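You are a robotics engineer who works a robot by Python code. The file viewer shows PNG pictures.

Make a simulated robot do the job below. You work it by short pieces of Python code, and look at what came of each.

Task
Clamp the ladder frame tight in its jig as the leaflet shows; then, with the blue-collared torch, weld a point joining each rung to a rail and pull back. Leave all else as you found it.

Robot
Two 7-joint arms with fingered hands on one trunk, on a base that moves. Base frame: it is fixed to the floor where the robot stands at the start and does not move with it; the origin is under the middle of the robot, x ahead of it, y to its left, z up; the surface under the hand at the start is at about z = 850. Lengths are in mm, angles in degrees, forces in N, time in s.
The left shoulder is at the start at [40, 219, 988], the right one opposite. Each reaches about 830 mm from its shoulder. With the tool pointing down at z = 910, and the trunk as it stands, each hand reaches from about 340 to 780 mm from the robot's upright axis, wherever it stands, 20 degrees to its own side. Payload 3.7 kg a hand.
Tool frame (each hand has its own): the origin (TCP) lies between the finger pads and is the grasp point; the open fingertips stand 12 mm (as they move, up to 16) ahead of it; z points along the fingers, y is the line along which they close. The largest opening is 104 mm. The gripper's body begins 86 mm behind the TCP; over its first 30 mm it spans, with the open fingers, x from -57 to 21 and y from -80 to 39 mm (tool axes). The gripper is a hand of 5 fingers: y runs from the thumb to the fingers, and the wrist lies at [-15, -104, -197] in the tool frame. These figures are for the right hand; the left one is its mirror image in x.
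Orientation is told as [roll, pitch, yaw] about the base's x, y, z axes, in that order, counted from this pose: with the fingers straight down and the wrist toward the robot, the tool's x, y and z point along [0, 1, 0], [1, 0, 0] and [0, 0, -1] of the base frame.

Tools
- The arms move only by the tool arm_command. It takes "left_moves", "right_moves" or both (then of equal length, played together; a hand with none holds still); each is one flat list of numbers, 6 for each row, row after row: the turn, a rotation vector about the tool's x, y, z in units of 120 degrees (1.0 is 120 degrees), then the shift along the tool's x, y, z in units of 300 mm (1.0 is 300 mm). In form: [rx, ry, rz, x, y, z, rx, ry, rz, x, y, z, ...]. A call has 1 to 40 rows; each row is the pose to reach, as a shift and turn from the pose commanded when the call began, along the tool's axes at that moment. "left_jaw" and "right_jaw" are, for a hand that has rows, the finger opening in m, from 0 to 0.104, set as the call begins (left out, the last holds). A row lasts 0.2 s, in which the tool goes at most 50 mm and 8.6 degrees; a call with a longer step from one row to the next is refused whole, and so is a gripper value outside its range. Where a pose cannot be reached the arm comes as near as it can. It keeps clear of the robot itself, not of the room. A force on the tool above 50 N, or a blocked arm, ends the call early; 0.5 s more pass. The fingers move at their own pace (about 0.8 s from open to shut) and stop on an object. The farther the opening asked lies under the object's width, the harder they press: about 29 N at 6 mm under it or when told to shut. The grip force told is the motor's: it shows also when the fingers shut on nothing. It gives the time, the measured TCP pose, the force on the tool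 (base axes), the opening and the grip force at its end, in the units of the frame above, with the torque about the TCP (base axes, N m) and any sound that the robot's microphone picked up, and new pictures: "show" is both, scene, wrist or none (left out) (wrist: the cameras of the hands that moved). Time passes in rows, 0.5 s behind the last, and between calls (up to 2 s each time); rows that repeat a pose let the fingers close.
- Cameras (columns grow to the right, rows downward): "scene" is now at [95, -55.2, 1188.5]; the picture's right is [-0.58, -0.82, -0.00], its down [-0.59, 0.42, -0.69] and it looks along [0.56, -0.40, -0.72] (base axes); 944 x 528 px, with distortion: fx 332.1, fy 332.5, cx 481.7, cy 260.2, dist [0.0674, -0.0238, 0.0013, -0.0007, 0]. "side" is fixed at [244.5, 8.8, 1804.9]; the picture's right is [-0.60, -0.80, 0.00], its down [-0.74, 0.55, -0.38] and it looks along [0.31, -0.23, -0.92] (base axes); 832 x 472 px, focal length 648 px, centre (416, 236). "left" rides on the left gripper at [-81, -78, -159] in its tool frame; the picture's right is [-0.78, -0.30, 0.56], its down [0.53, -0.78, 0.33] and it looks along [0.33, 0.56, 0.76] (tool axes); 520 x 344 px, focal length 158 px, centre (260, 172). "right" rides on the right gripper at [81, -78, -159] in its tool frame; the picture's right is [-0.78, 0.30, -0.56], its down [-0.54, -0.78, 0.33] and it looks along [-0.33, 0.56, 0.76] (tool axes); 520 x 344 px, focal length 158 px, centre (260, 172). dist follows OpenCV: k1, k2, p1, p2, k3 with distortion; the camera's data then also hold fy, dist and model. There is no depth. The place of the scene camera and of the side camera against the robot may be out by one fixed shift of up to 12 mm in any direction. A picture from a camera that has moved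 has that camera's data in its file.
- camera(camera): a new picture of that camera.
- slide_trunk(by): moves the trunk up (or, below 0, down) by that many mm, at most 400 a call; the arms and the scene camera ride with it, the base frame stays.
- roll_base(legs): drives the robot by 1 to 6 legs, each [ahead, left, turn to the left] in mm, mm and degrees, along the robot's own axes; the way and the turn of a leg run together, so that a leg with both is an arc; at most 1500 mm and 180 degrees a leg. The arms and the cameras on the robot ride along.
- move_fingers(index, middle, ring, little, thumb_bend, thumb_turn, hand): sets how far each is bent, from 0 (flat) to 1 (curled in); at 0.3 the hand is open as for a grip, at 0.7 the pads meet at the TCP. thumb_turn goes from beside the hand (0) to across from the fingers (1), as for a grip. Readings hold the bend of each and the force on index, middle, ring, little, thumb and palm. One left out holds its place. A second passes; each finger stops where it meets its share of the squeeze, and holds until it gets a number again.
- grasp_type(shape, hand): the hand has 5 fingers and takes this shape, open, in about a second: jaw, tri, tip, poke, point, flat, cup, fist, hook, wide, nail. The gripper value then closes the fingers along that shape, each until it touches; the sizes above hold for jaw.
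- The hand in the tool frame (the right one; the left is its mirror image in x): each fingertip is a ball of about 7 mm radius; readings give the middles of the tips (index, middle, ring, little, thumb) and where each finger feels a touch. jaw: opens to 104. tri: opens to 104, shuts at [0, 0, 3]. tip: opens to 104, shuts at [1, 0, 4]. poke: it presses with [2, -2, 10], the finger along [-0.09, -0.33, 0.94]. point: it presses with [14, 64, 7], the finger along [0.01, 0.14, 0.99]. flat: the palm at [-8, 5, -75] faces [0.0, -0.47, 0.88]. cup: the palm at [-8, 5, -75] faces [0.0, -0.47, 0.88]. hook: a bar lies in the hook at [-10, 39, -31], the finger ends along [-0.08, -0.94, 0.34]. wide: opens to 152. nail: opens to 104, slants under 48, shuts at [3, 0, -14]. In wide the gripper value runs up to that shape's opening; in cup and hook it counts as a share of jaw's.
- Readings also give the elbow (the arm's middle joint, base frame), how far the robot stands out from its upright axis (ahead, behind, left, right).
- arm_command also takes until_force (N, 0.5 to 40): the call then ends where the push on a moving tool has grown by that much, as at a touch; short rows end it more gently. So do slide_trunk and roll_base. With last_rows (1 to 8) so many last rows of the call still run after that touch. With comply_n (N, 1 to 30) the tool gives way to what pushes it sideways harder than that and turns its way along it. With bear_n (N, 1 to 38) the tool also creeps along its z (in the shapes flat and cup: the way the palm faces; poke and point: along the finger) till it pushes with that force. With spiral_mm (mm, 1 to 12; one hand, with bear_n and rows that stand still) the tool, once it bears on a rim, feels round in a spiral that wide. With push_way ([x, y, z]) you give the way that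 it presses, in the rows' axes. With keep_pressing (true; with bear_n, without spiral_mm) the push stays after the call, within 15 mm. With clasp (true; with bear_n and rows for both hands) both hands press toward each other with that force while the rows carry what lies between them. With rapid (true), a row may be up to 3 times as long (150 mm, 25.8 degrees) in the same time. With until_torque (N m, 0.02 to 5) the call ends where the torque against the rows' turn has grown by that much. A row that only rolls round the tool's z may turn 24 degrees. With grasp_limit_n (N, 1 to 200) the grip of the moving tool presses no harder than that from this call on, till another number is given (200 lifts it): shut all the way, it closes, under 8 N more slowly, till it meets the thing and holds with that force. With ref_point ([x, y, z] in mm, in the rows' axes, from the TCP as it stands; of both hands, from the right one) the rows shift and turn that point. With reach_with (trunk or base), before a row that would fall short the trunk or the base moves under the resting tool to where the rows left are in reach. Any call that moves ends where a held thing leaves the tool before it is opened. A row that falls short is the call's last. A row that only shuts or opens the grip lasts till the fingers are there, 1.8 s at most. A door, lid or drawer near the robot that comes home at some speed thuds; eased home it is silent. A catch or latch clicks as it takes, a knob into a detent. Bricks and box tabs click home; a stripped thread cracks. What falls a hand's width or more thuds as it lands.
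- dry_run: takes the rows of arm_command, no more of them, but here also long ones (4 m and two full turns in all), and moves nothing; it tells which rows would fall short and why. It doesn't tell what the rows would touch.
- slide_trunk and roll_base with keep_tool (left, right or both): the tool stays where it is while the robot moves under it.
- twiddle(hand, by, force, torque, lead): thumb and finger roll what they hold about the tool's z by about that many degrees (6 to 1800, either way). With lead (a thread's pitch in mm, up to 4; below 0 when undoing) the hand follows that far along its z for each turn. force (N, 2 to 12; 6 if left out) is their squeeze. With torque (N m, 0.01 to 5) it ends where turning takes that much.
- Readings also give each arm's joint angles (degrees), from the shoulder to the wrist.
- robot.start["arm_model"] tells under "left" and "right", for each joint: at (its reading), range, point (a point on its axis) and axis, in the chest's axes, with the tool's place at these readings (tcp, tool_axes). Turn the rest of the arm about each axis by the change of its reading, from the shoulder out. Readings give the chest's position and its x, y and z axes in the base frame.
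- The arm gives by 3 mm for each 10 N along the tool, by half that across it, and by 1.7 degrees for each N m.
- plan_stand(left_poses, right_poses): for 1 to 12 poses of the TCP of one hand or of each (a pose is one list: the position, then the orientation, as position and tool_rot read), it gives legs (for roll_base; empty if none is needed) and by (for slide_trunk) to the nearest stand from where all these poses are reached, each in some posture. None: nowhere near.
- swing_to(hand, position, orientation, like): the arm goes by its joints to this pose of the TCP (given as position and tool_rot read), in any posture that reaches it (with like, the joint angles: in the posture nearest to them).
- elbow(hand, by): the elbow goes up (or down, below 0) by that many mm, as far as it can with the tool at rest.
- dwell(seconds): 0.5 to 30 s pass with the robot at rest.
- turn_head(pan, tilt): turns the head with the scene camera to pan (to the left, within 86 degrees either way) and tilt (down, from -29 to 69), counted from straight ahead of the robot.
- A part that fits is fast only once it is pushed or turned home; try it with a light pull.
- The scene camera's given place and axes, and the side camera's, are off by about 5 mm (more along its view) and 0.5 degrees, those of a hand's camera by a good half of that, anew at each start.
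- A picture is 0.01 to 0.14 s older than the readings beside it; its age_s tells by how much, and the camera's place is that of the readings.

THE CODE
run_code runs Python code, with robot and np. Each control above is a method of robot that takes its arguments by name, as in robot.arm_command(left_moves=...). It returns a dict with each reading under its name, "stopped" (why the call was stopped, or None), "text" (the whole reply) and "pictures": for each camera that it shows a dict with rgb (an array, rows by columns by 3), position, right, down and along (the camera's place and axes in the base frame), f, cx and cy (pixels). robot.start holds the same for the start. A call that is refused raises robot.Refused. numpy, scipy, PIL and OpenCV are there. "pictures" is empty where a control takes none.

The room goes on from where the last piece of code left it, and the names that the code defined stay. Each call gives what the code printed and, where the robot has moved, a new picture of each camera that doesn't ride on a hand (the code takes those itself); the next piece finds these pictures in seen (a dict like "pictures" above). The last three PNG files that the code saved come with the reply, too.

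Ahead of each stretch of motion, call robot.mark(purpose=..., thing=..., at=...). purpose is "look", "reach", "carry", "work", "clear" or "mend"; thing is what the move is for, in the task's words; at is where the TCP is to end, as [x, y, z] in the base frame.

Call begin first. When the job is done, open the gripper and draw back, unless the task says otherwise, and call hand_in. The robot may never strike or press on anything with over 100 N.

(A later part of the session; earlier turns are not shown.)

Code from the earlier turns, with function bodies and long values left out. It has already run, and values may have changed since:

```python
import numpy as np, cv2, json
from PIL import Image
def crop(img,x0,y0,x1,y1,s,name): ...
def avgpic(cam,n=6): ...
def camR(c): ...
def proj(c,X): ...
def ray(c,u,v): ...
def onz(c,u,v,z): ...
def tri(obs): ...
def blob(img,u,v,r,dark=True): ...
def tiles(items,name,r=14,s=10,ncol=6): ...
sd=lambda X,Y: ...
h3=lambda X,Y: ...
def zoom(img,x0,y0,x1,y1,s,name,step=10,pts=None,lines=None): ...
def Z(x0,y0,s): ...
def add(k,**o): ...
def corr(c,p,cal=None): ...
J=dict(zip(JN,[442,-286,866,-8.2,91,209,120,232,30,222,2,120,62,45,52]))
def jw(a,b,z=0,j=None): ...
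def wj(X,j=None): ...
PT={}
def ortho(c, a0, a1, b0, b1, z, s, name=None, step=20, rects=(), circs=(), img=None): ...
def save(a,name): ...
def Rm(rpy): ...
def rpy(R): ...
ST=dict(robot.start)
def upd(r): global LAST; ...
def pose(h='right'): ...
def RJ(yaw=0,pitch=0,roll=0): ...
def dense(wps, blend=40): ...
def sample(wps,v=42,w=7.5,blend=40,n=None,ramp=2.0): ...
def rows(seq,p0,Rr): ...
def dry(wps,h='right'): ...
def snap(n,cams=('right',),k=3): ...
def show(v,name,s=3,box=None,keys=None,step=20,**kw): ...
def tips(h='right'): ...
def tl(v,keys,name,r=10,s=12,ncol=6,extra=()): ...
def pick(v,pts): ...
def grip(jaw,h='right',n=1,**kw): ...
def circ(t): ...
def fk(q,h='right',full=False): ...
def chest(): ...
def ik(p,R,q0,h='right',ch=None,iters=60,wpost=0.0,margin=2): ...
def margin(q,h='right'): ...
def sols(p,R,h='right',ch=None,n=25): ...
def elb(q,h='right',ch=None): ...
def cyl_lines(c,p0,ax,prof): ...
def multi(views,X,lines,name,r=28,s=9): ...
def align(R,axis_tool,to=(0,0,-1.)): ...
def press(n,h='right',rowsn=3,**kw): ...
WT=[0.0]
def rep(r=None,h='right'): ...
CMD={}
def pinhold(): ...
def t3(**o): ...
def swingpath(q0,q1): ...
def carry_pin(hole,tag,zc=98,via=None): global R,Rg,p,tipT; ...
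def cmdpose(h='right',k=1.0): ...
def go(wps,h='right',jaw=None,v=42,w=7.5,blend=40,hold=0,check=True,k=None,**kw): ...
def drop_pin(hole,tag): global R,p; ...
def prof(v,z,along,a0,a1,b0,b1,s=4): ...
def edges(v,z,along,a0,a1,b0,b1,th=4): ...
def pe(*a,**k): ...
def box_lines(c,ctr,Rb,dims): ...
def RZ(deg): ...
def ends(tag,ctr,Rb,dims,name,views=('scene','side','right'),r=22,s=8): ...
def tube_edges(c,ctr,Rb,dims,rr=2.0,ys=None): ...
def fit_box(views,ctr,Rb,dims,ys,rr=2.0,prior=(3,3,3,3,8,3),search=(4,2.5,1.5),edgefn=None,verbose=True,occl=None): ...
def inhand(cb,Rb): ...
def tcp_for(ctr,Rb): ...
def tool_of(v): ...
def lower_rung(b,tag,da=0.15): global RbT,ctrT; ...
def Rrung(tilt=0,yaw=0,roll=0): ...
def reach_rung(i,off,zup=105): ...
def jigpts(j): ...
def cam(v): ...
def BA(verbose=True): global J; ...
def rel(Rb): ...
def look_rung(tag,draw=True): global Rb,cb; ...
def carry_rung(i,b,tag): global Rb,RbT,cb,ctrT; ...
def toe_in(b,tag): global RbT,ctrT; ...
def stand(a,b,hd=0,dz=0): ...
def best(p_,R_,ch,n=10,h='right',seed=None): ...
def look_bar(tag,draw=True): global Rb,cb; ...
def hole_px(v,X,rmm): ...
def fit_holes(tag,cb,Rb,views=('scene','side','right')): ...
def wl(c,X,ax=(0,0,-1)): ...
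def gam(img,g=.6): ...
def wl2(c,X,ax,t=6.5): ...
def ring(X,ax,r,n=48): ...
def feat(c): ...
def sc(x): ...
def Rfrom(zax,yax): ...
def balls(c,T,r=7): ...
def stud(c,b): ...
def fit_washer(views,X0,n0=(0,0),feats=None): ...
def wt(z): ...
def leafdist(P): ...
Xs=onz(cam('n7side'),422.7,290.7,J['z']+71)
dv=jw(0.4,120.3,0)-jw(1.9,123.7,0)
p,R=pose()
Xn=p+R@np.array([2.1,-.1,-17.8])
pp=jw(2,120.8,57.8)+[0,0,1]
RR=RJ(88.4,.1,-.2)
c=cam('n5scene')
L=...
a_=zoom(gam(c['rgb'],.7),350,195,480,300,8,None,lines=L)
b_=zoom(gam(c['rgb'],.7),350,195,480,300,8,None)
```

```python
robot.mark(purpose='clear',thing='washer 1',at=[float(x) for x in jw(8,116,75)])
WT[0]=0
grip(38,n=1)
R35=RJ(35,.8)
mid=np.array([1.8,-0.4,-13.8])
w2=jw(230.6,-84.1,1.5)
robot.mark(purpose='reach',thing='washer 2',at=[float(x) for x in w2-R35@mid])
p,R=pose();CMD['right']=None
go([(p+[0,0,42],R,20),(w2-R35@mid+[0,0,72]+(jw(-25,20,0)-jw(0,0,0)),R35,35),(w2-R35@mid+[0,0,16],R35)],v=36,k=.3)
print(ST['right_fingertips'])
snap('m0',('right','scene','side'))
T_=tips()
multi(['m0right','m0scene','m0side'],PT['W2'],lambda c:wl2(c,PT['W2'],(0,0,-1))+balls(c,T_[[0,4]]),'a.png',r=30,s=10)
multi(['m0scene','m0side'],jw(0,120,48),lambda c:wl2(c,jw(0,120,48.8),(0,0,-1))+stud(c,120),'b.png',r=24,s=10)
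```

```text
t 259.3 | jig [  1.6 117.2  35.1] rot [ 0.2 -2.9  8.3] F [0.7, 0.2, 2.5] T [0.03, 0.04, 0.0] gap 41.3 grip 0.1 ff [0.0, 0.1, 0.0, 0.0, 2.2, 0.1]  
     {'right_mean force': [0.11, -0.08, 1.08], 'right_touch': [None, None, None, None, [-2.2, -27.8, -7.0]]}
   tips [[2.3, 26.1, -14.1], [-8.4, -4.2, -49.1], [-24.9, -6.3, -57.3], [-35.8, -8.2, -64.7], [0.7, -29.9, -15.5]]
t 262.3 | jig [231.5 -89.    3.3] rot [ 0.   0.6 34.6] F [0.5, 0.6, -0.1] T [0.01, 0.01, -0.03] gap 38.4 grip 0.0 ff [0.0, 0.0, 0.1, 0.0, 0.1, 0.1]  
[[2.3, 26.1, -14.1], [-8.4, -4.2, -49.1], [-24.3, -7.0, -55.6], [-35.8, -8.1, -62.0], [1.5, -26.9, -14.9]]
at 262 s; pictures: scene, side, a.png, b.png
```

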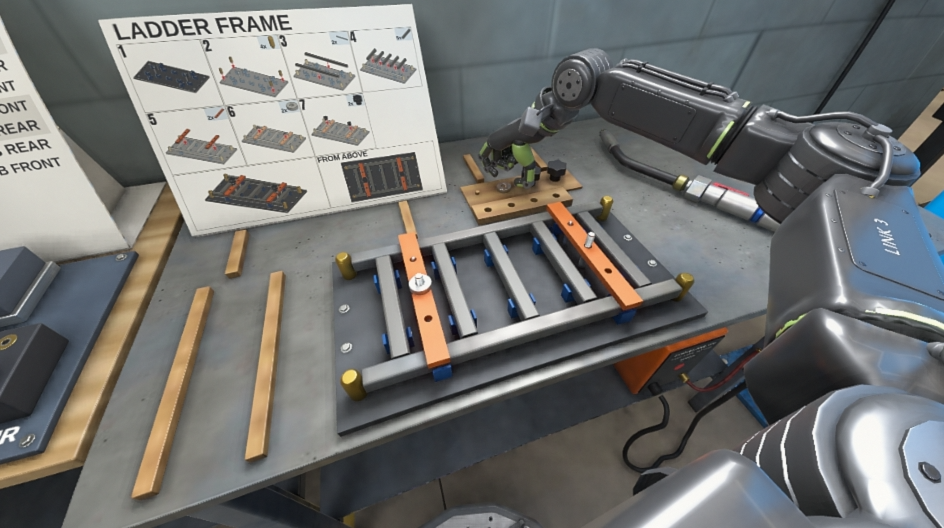

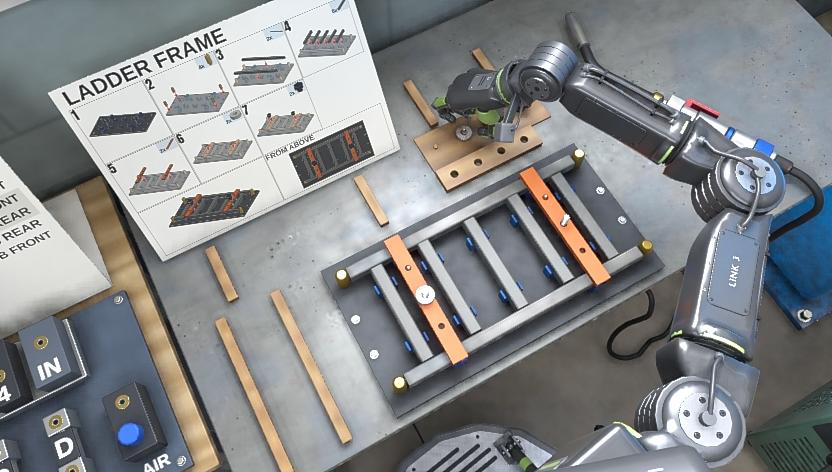

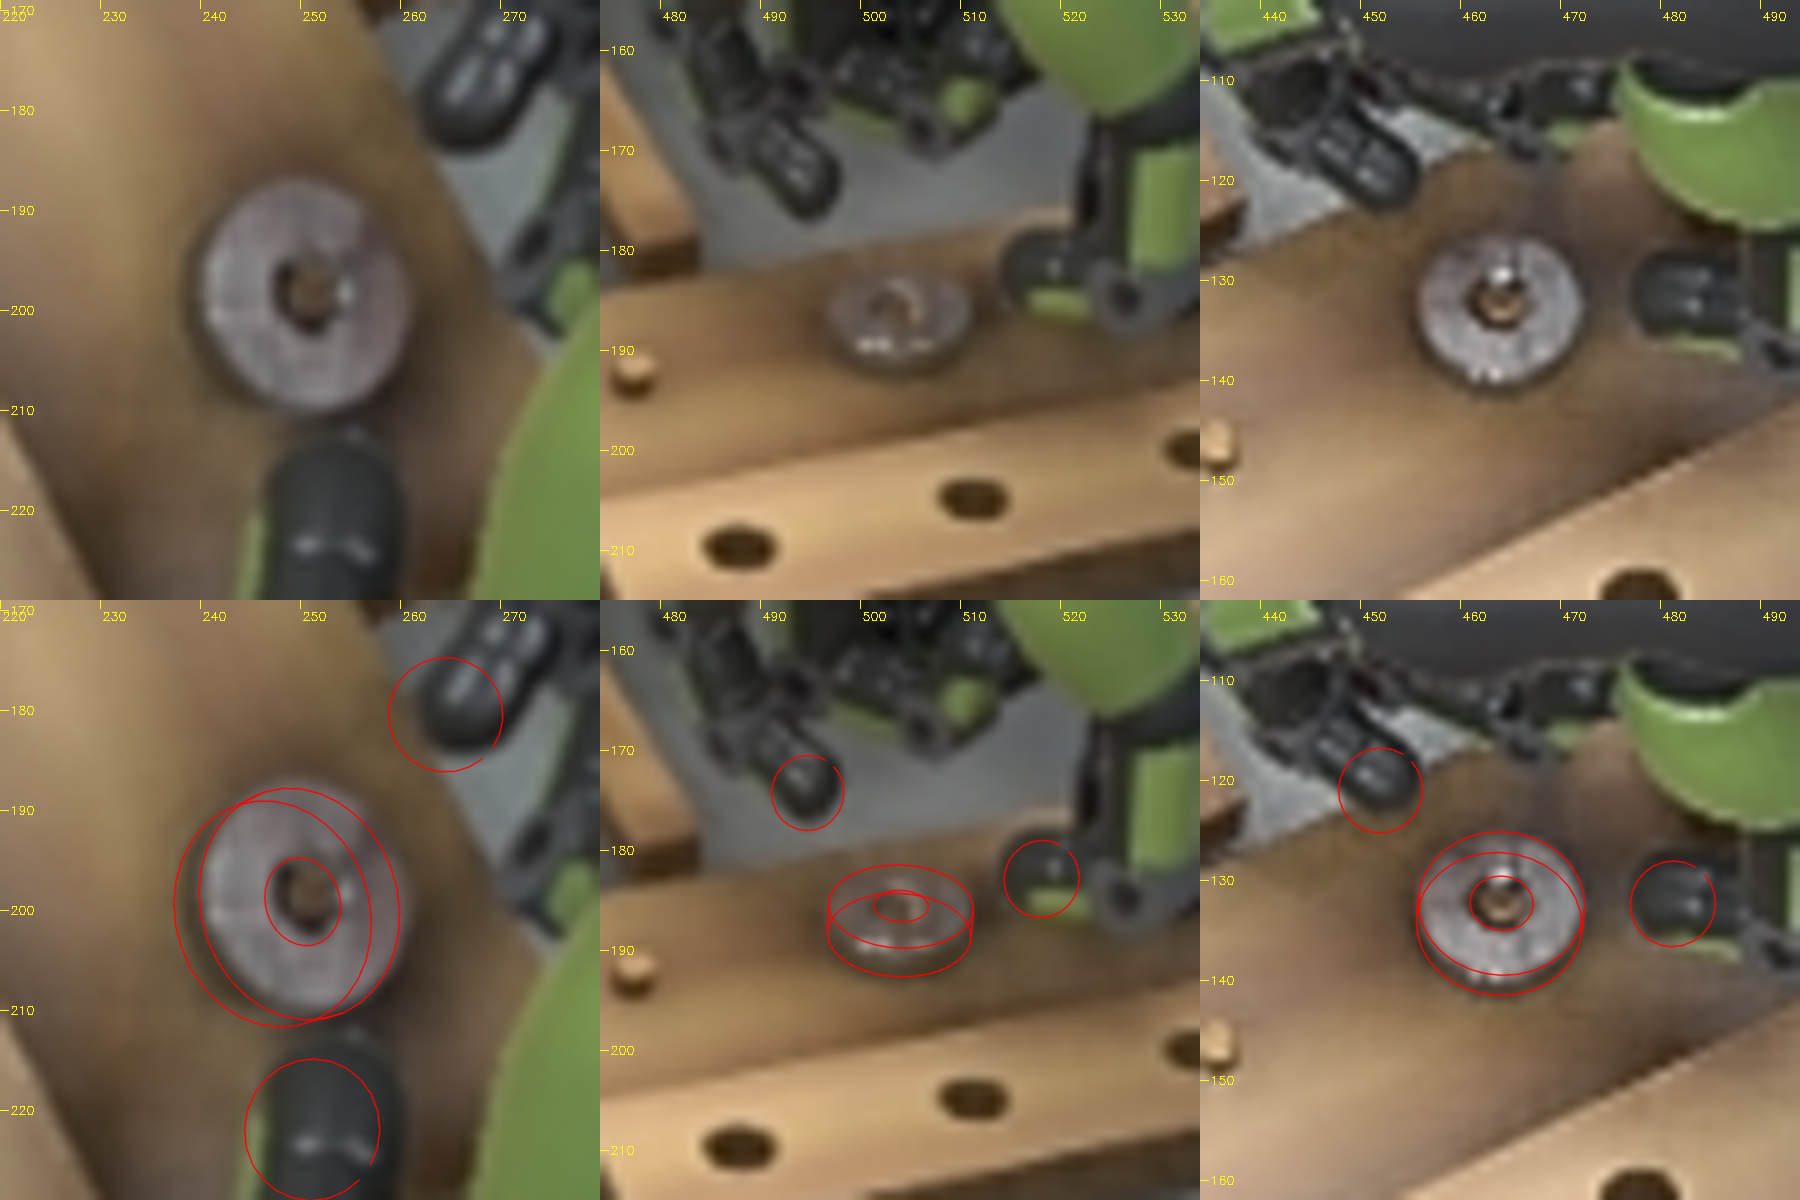

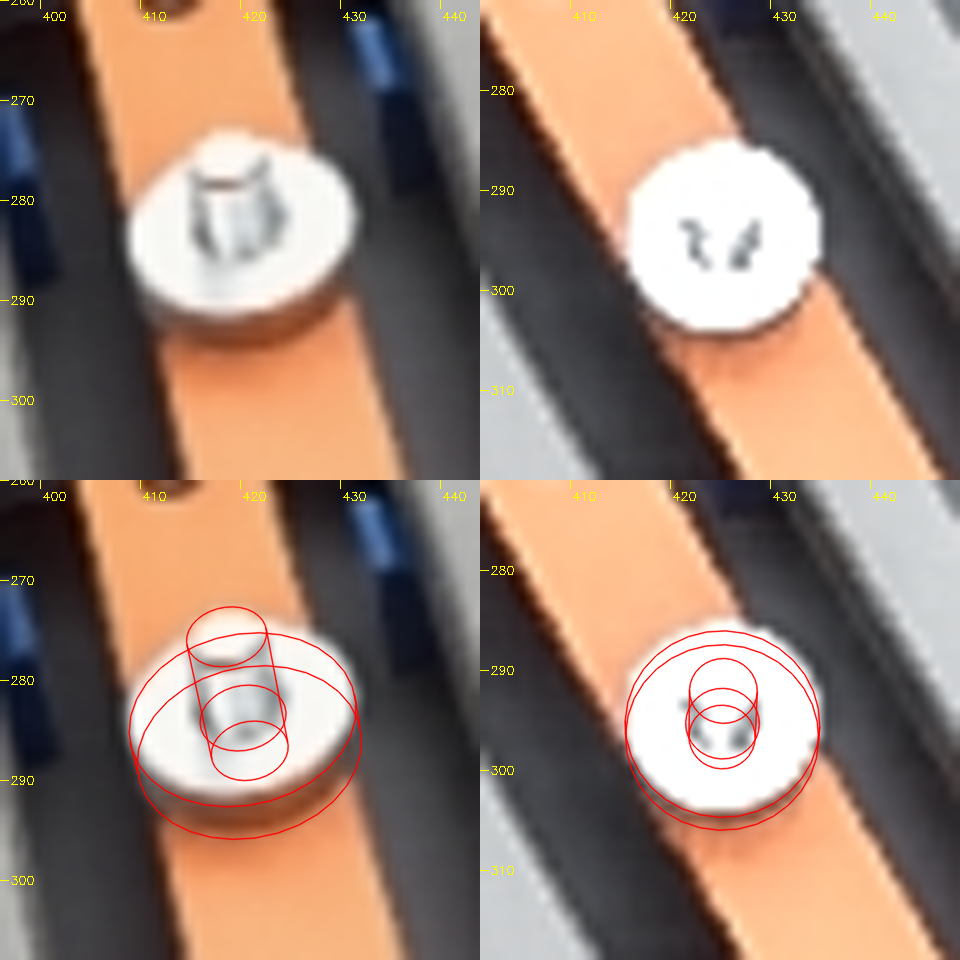

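```python
X,e=t3(m0right=(250.8,198.4),m0scene=(504.0,186.3),m0side=(464,132.3));print(wj(X),e)
p,R=pose()
Xh=onz(cam('m0right'),250.8,198.4,J['z']+2.0);print(wj(Xh),R.T@(Xh-p),R.T@(X-p))
Ti,e=t3(m0scene=(494.7,174.3),m0side=(452.3,119.7));Tt,e2=t3(m0scene=(517.6,181.6),m0side=(481.3,131.4));print(wj(Ti),wj(Tt),wj((Ti+Tt)/2),wj(T_[0]),wj(T_[4]))
```

```text
[231.97 -84.37   0.55] [array([-0.3,  0.7]), array([-0.1, -0.2]), array([-0.3, -0.1])]
[231.91 -83.72   2.  ] [4.13 3.38 1.25] [3.57 3.07 2.7 ]
[255.03 -74.    15.06] [ 208.91 -102.27   21.42] [231.97 -88.14  18.24] [251.78 -72.23  17.11] [ 208.63 -102.99   18.47]
at 262 s; pictures: none, as the robot has not moved
```

```python
p,R=cmdpose(k=1)
dv=jw(0.5,4.0,0)-jw(0,0,0)
go([(p+dv+[0,0,-7],R,3),(p+dv+[0,0,-20],R)],v=4.5,until_force=2.0,k=1)
print(ST.get('right_touch'))
snap('m1',('right','scene','side'))
T_=tips();print(wj(T_[0]),wj(T_[4]))
multi(['m1right','m1scene','m1side'],PT['W2'],lambda c:wl2(c,X+[0,0,1],(0,0,-1))+balls(c,T_[[0,4]]),'a.png',r=30,s=10)
```

```text
t 264.2 | jig [231.1 -85.1 -12.5] rot [-0.1  0.7 34.6] F [-0.4, 0.6, -0.2] T [0.01, -0.01, 0.02] gap 37.6 grip 0.0 ff [0.1, 0.0, 0.0, 0.1, 0.5, 0.0] | stop stopped in row 7 (right hand): the force on the tool changed by as much as was asked; the commanded pose now lies on the row's line, as far along as the tool got
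     {'right_touch': [None, None, None, None, [-0.6, -50.8, -12.1]]}
[None, None, None, None, [-0.6, -50.8, -12.1]]
[251.43 -68.31   1.26] [208.37 -99.     3.81]
at 264 s; pictures: scene, side, a.png
```

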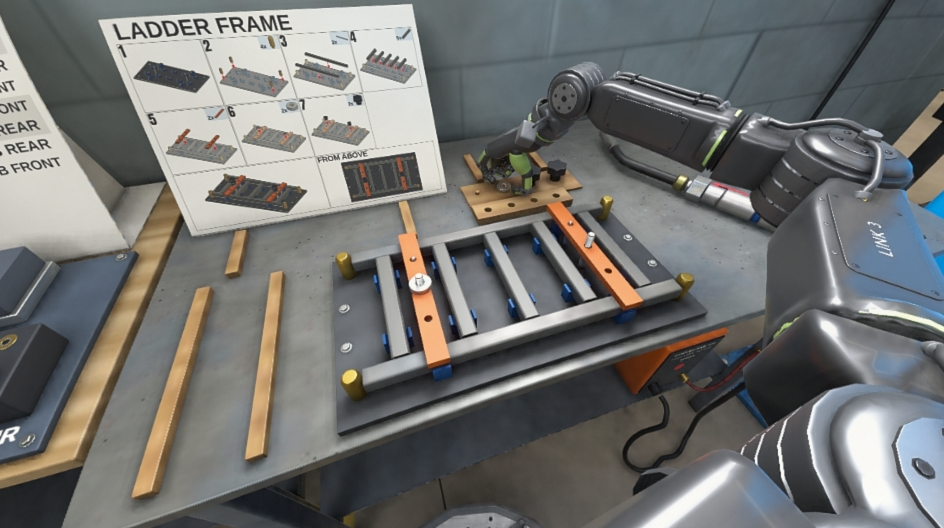

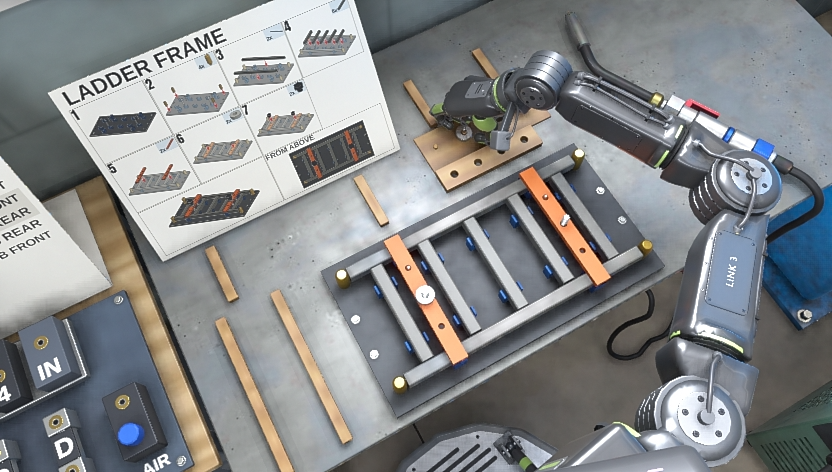

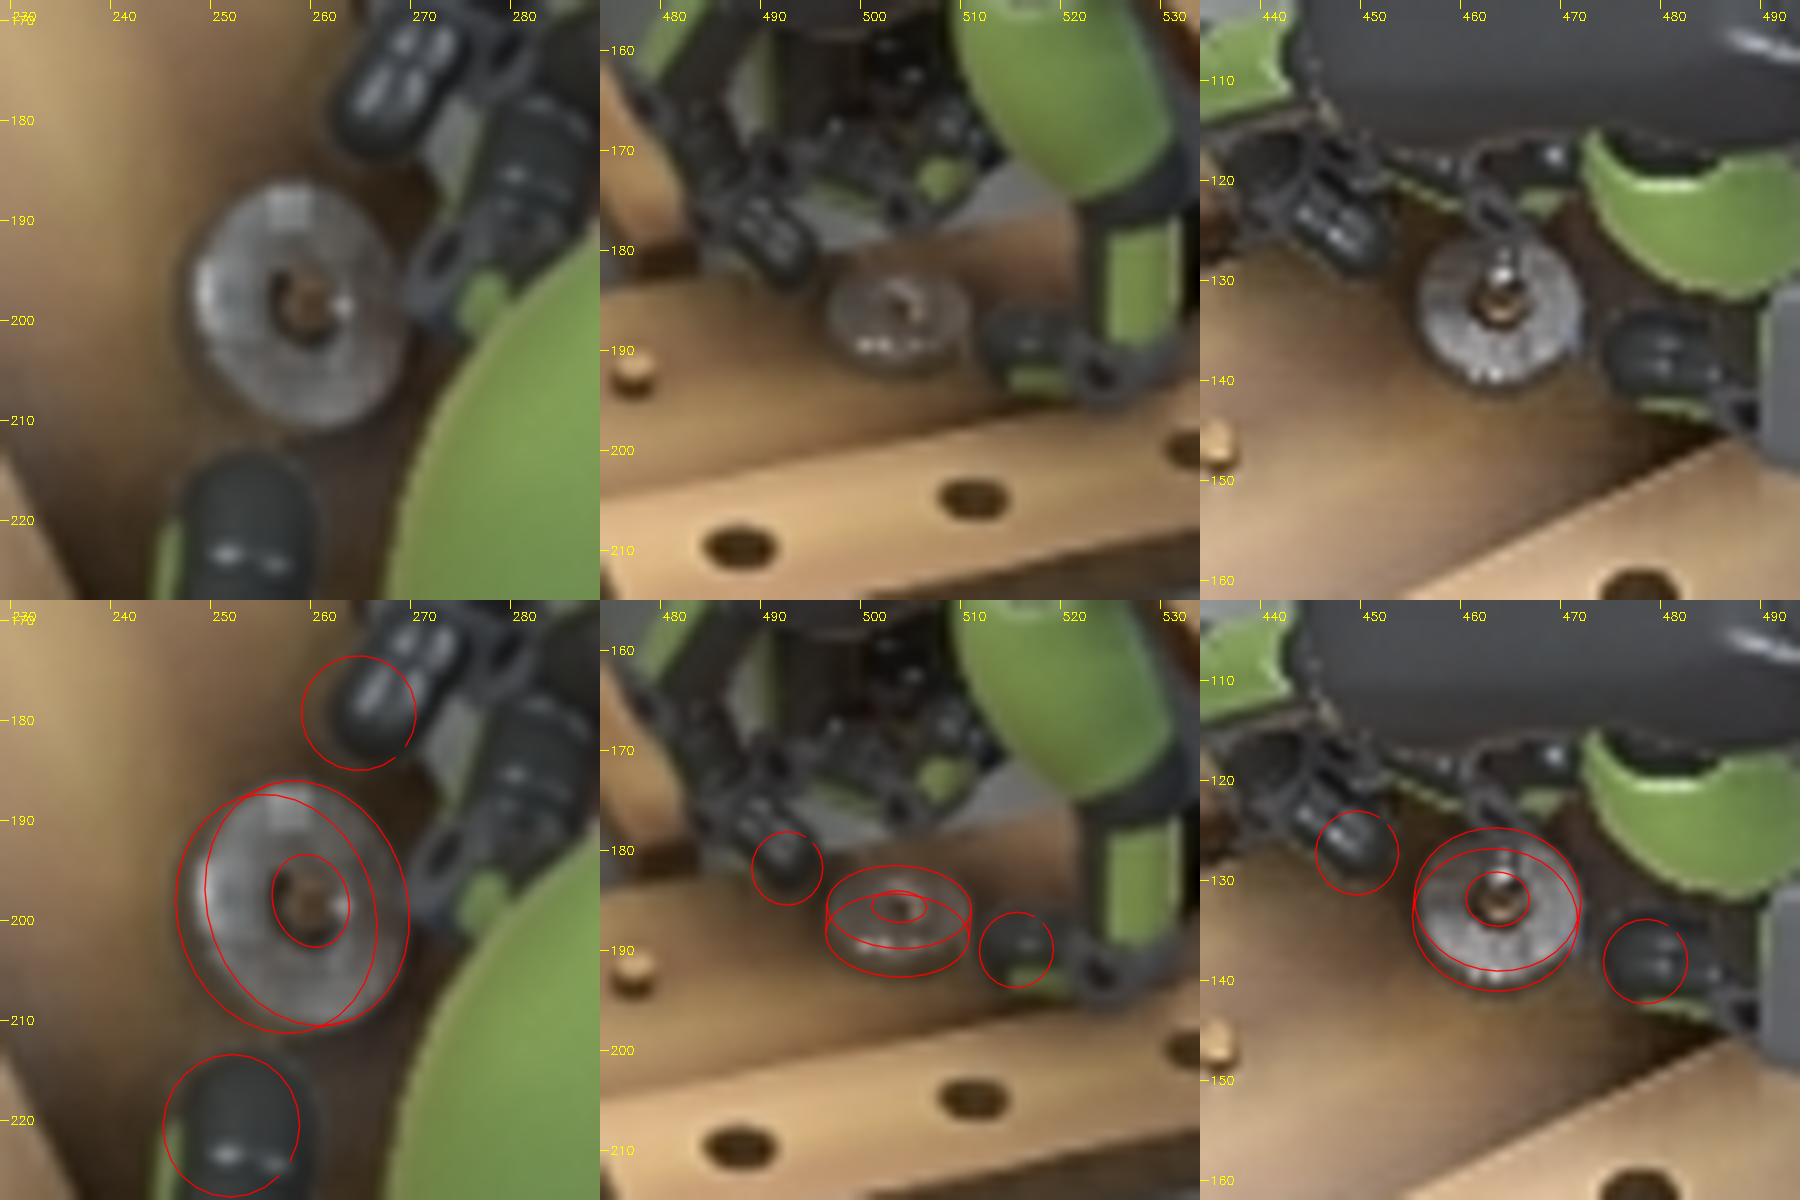

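```python
p,R=pose()
a={'right_moves':rows([(p+R@np.array([0,1.0,0]),R)]*4,p,R),'right_jaw':.030}
r=upd(robot.arm_command(**a,bear_n=3));rep(r);CMD['right']=None
print(ST.get('right_touch'),ST['right_fingertips'])
T_=tips();print(wj(T_[0]),wj(T_[4]))
snap('m2',('right','scene','side'))
multi(['m2right','m2scene','m2side'],PT['W2'],lambda c:wl2(c,X+[0,0,1],(0,0,-1))+balls(c,T_[[0,4]]),'a.png',r=30,s=10)
```

```text
t 265.3 | jig [232.9 -82.8 -13.3] rot [-0.1  0.5 34.6] F [0.9, 0.7, 2.9] T [-0.02, 0.02, -0.01] gap 30.1 grip 0.0 ff [1.7, 0.1, 0.0, 0.0, 1.4, 0.1]  
     {'right_mean force': [0.37, -0.02, 0.57], 'right_touch': [[5.5, 18.4, -5.9], None, None, None, [3.5, -49.4, -13.7]]}
[[5.5, 18.4, -5.9], None, None, None, [3.5, -49.4, -13.7]] [[1.7, 22.8, -14.3], [-8.7, -3.5, -47.1], [-25.7, -7.2, -57.1], [-36.2, -8.3, -62.9], [1.7, -23.0, -14.8]]
[250.79 -68.32   0.79] [213.11 -94.34   1.69]
at 265 s; pictures: scene, side, a.png
```

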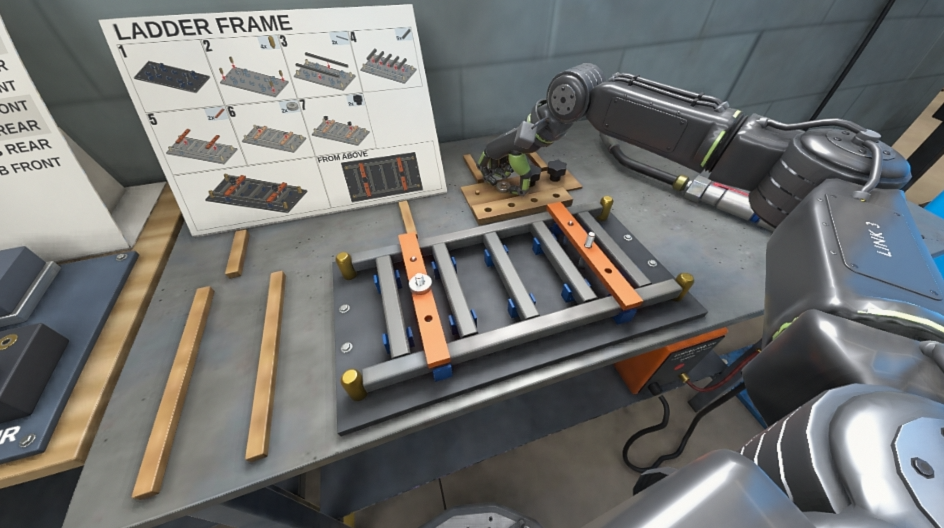

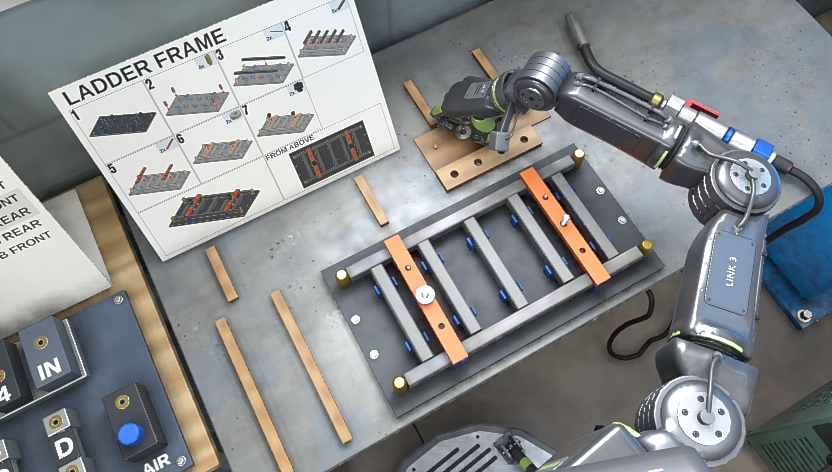

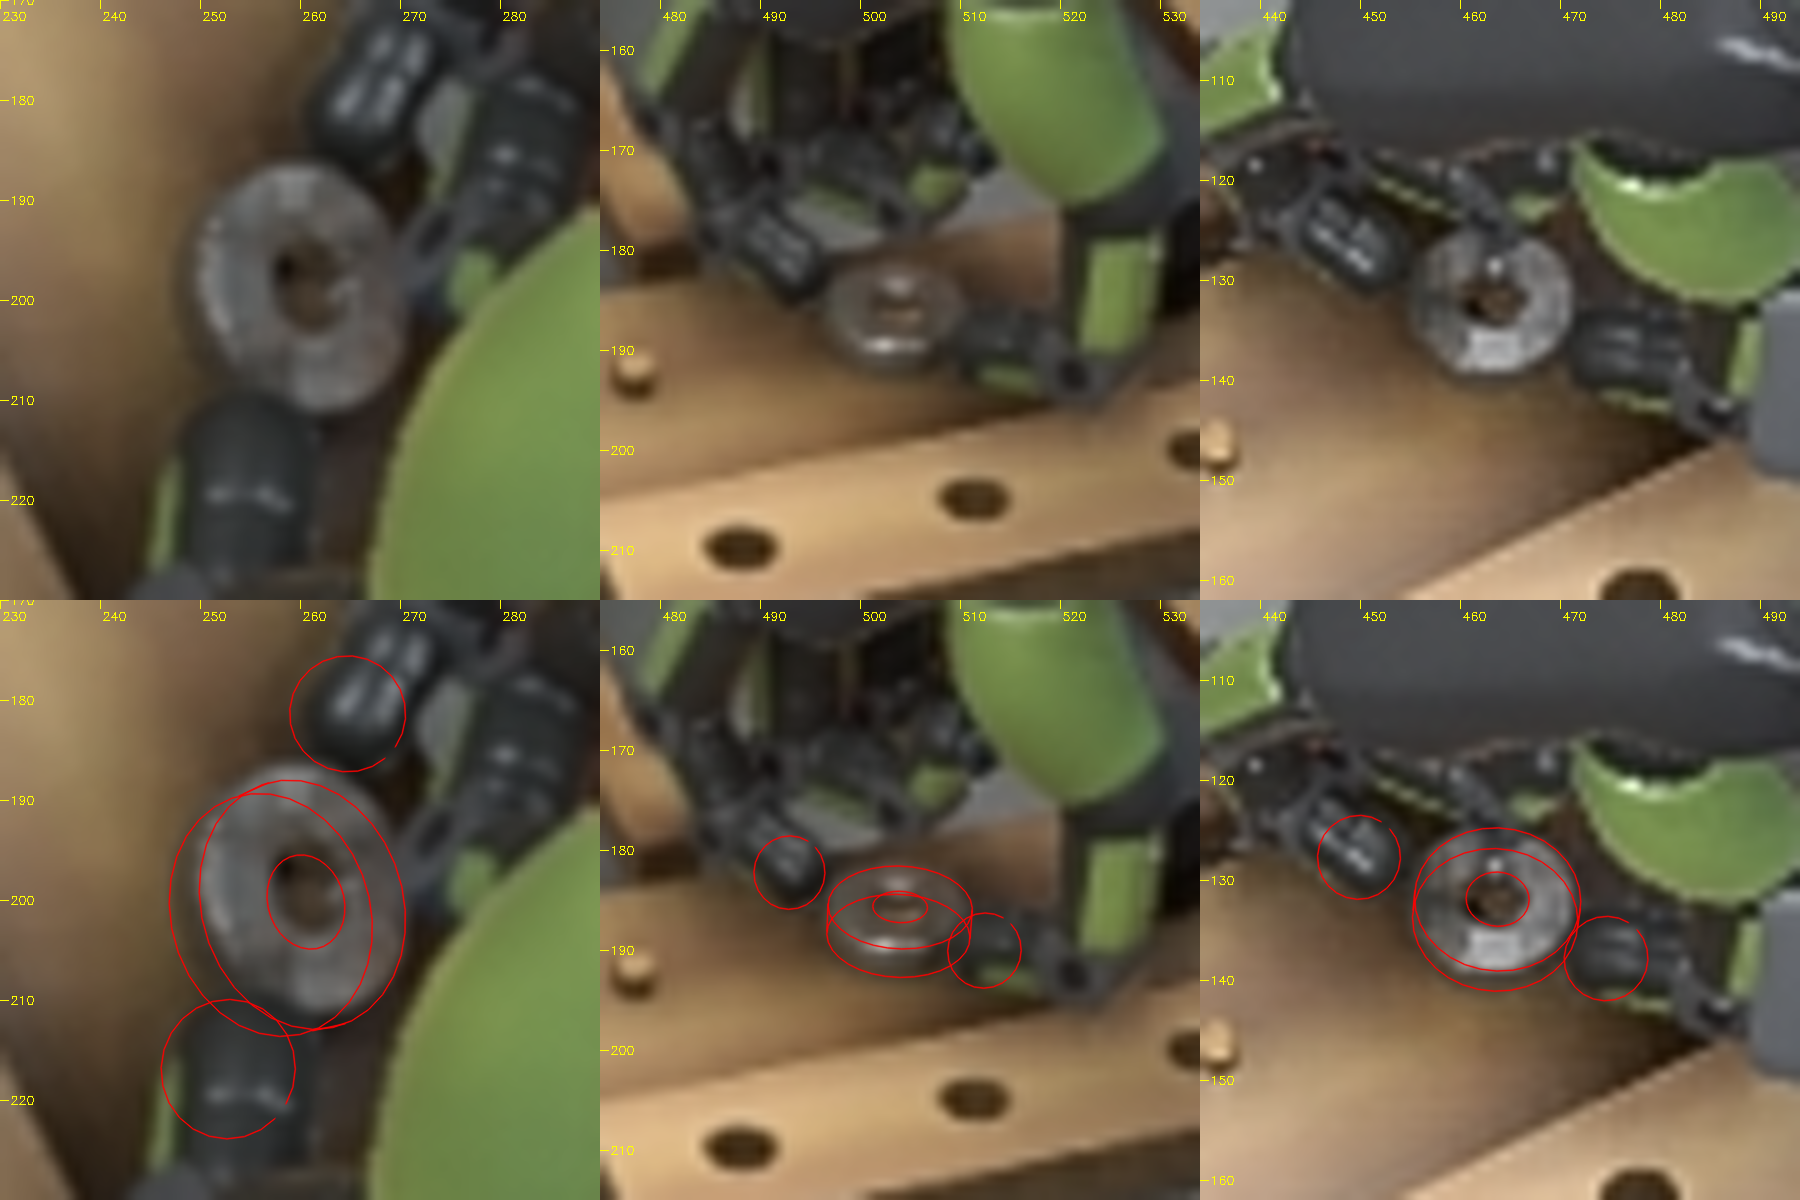

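```python
p,R=pose()
a={'right_moves':rows([(p+R@np.array([-1.2,0,0]),R)]*5,p,R),'right_jaw':0.0}
r=upd(robot.arm_command(**a,bear_n=3.5,grasp_limit_n=6));rep(r);CMD['right']=None
print(ST.get('right_touch'),ST['right_fingertips'])
T_=tips();print(wj(T_[0]),wj(T_[4]))
snap('m3',('right','scene','side'))
multi(['m3right','m3scene','m3side'],PT['W2'],lambda c:wl2(c,X+[0,0,1],(0,0,-1))+balls(c,T_[[0,4]]),'a.png',r=30,s=10)
```

```text
t 266.8 | jig [231.8 -85.  -14.3] rot [ 0.   0.4 34.6] F [-0.4, 1.1, 3.5] T [0.04, -0.03, -0.03] gap 22.6 grip 5.9 ff [8.5, 0.0, 0.1, 0.0, 6.1, 0.0]  
     {'right_mean force': [0.62, 0.6, 2.91], 'right_touch': [[3.4, 14.9, -11.2], None, None, None, [1.9, -14.0, -11.3]]}
[[3.4, 14.9, -11.2], None, None, None, [1.9, -14.0, -11.3]] [[3.0, 18.3, -14.1], [-7.8, -4.5, -54.7], [-25.5, -6.7, -63.2], [-36.6, -7.3, -68.3], [3.3, -20.5, -15.8]]
[245.26 -72.12  -0.34] [213.17 -93.91   1.63]
at 267 s; pictures: scene, side, a.png
```

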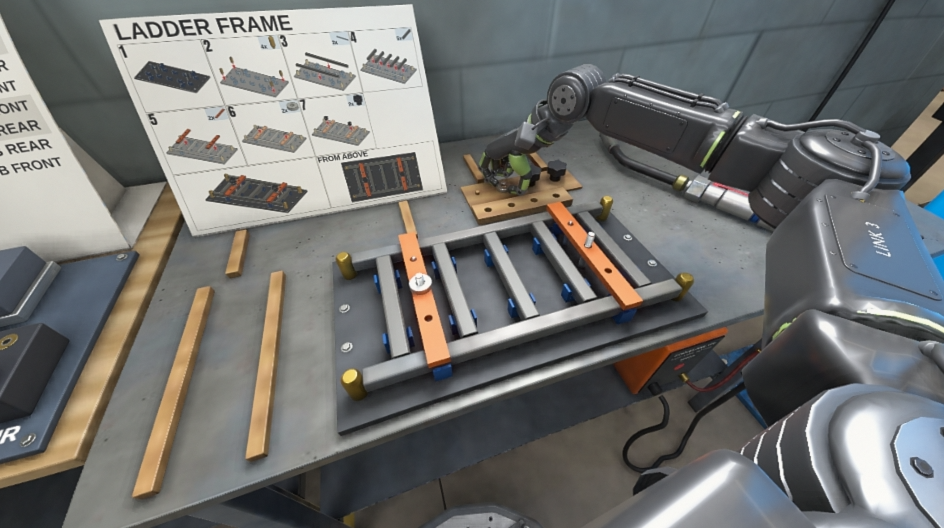

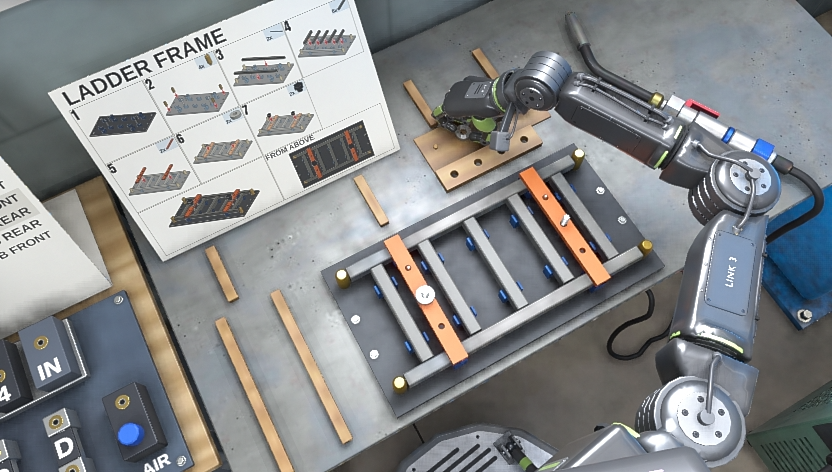

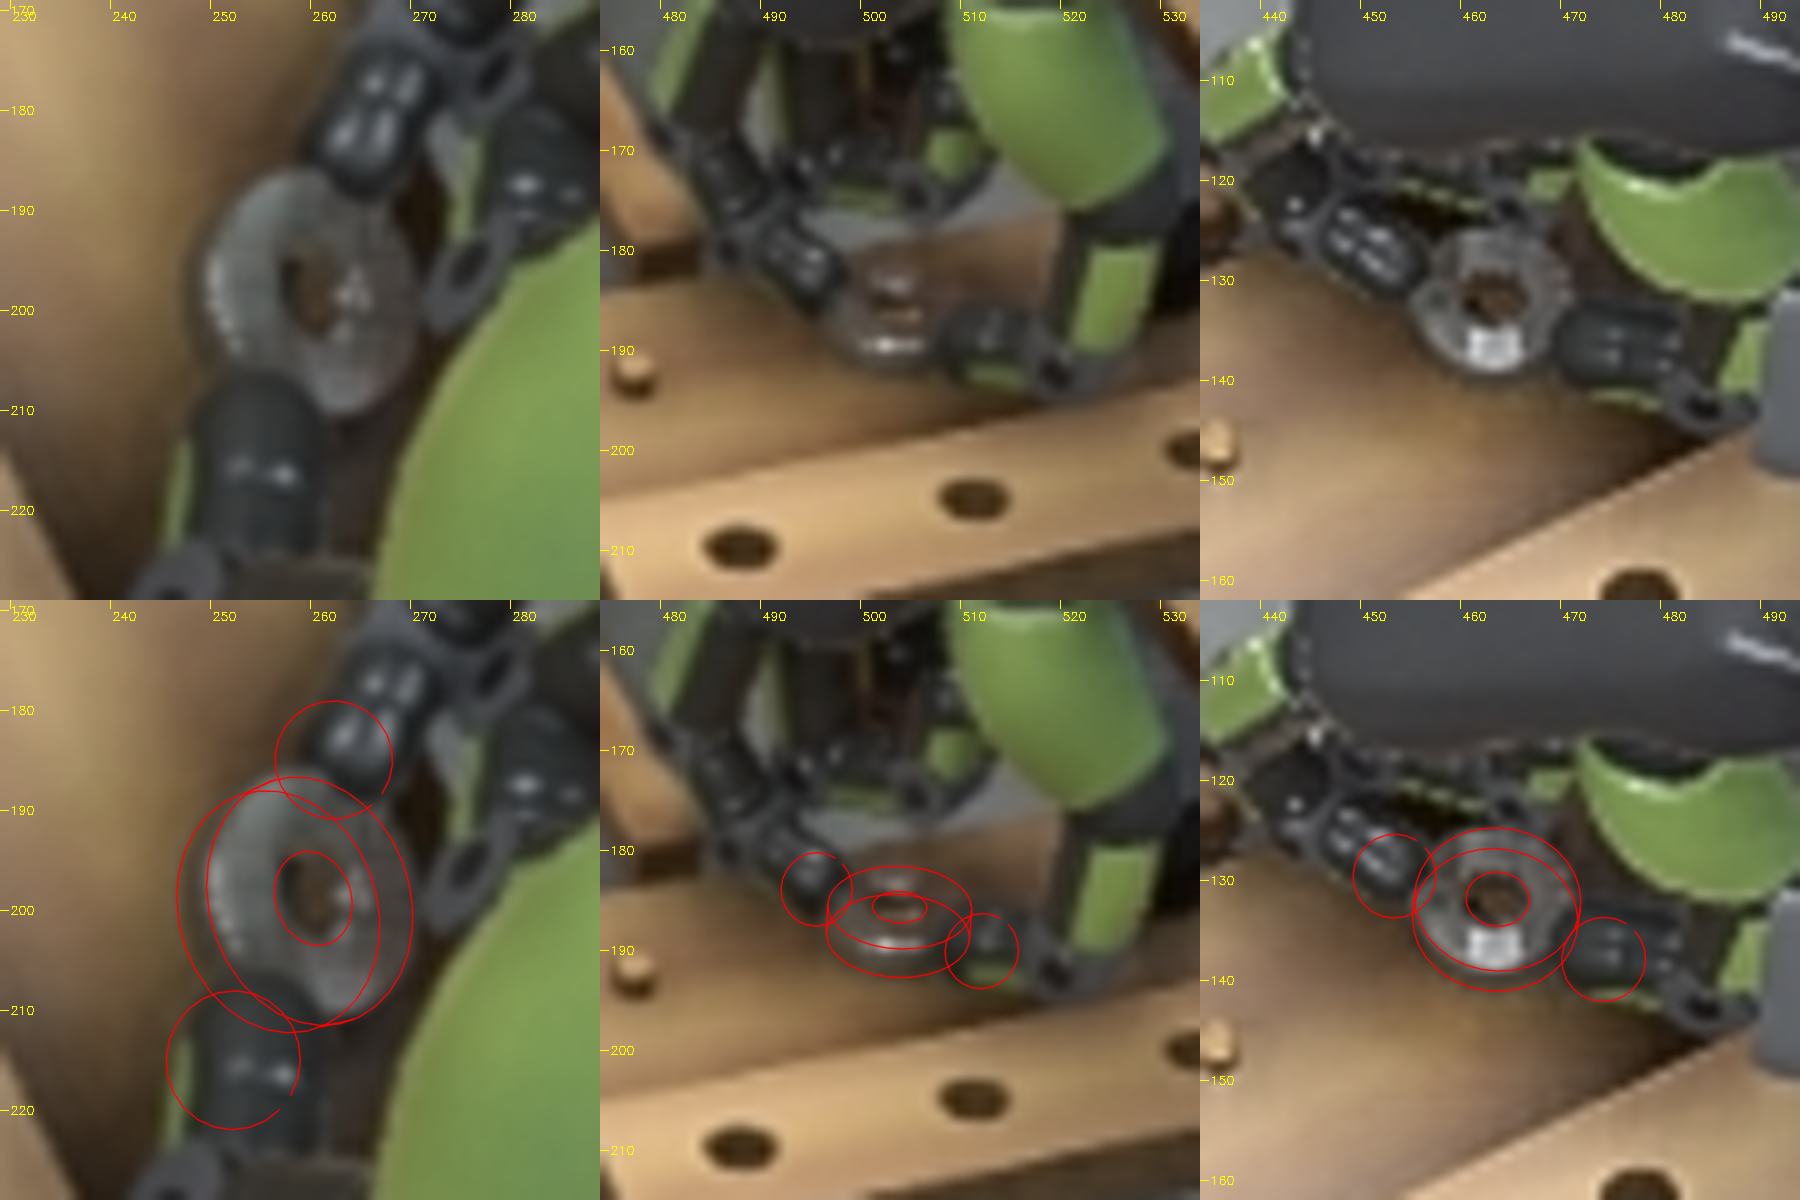

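```python
robot.mark(purpose='carry',thing='washer 2',at=[float(x) for x in jw(0,-120,31)])
WT[0]=.25
p,R=pose()
go([(p+[0,0,18],R)],v=7,k=.3)
print(ST.get('right_touch'),ST['right_fingertips'])
snap('m4',('right','scene','side'))
p,R=pose()
Xn=p+R@np.array([1.5,-.5,-16])
multi(['m4right','m4scene','m4side'],Xn,lambda c:wl2(c,Xn,R[:,2]),'a.png',r=26,s=11)
```

```text
t 268.1 | jig [234.7 -85.1   0.9] rot [-0.1  0.6 34.5] F [-0.2, 0.4, -0.4] T [0.03, -0.01, -0.01] gap 21.2 grip 6.0 ff [5.4, 0.1, 0.0, 0.0, 5.4, 0.1]  
     {'right_touch': [[3.7, 13.0, -14.6], None, None, None, [0.8, -14.0, -13.0]]}
[[3.7, 13.0, -14.6], None, None, None, [0.8, -14.0, -13.0]] [[3.0, 18.3, -14.1], [-9.0, -1.3, -59.4], [-25.7, -4.1, -65.9], [-37.2, -4.9, -69.8], [2.7, -19.1, -15.0]]
at 268 s; pictures: scene, side, a.png
```

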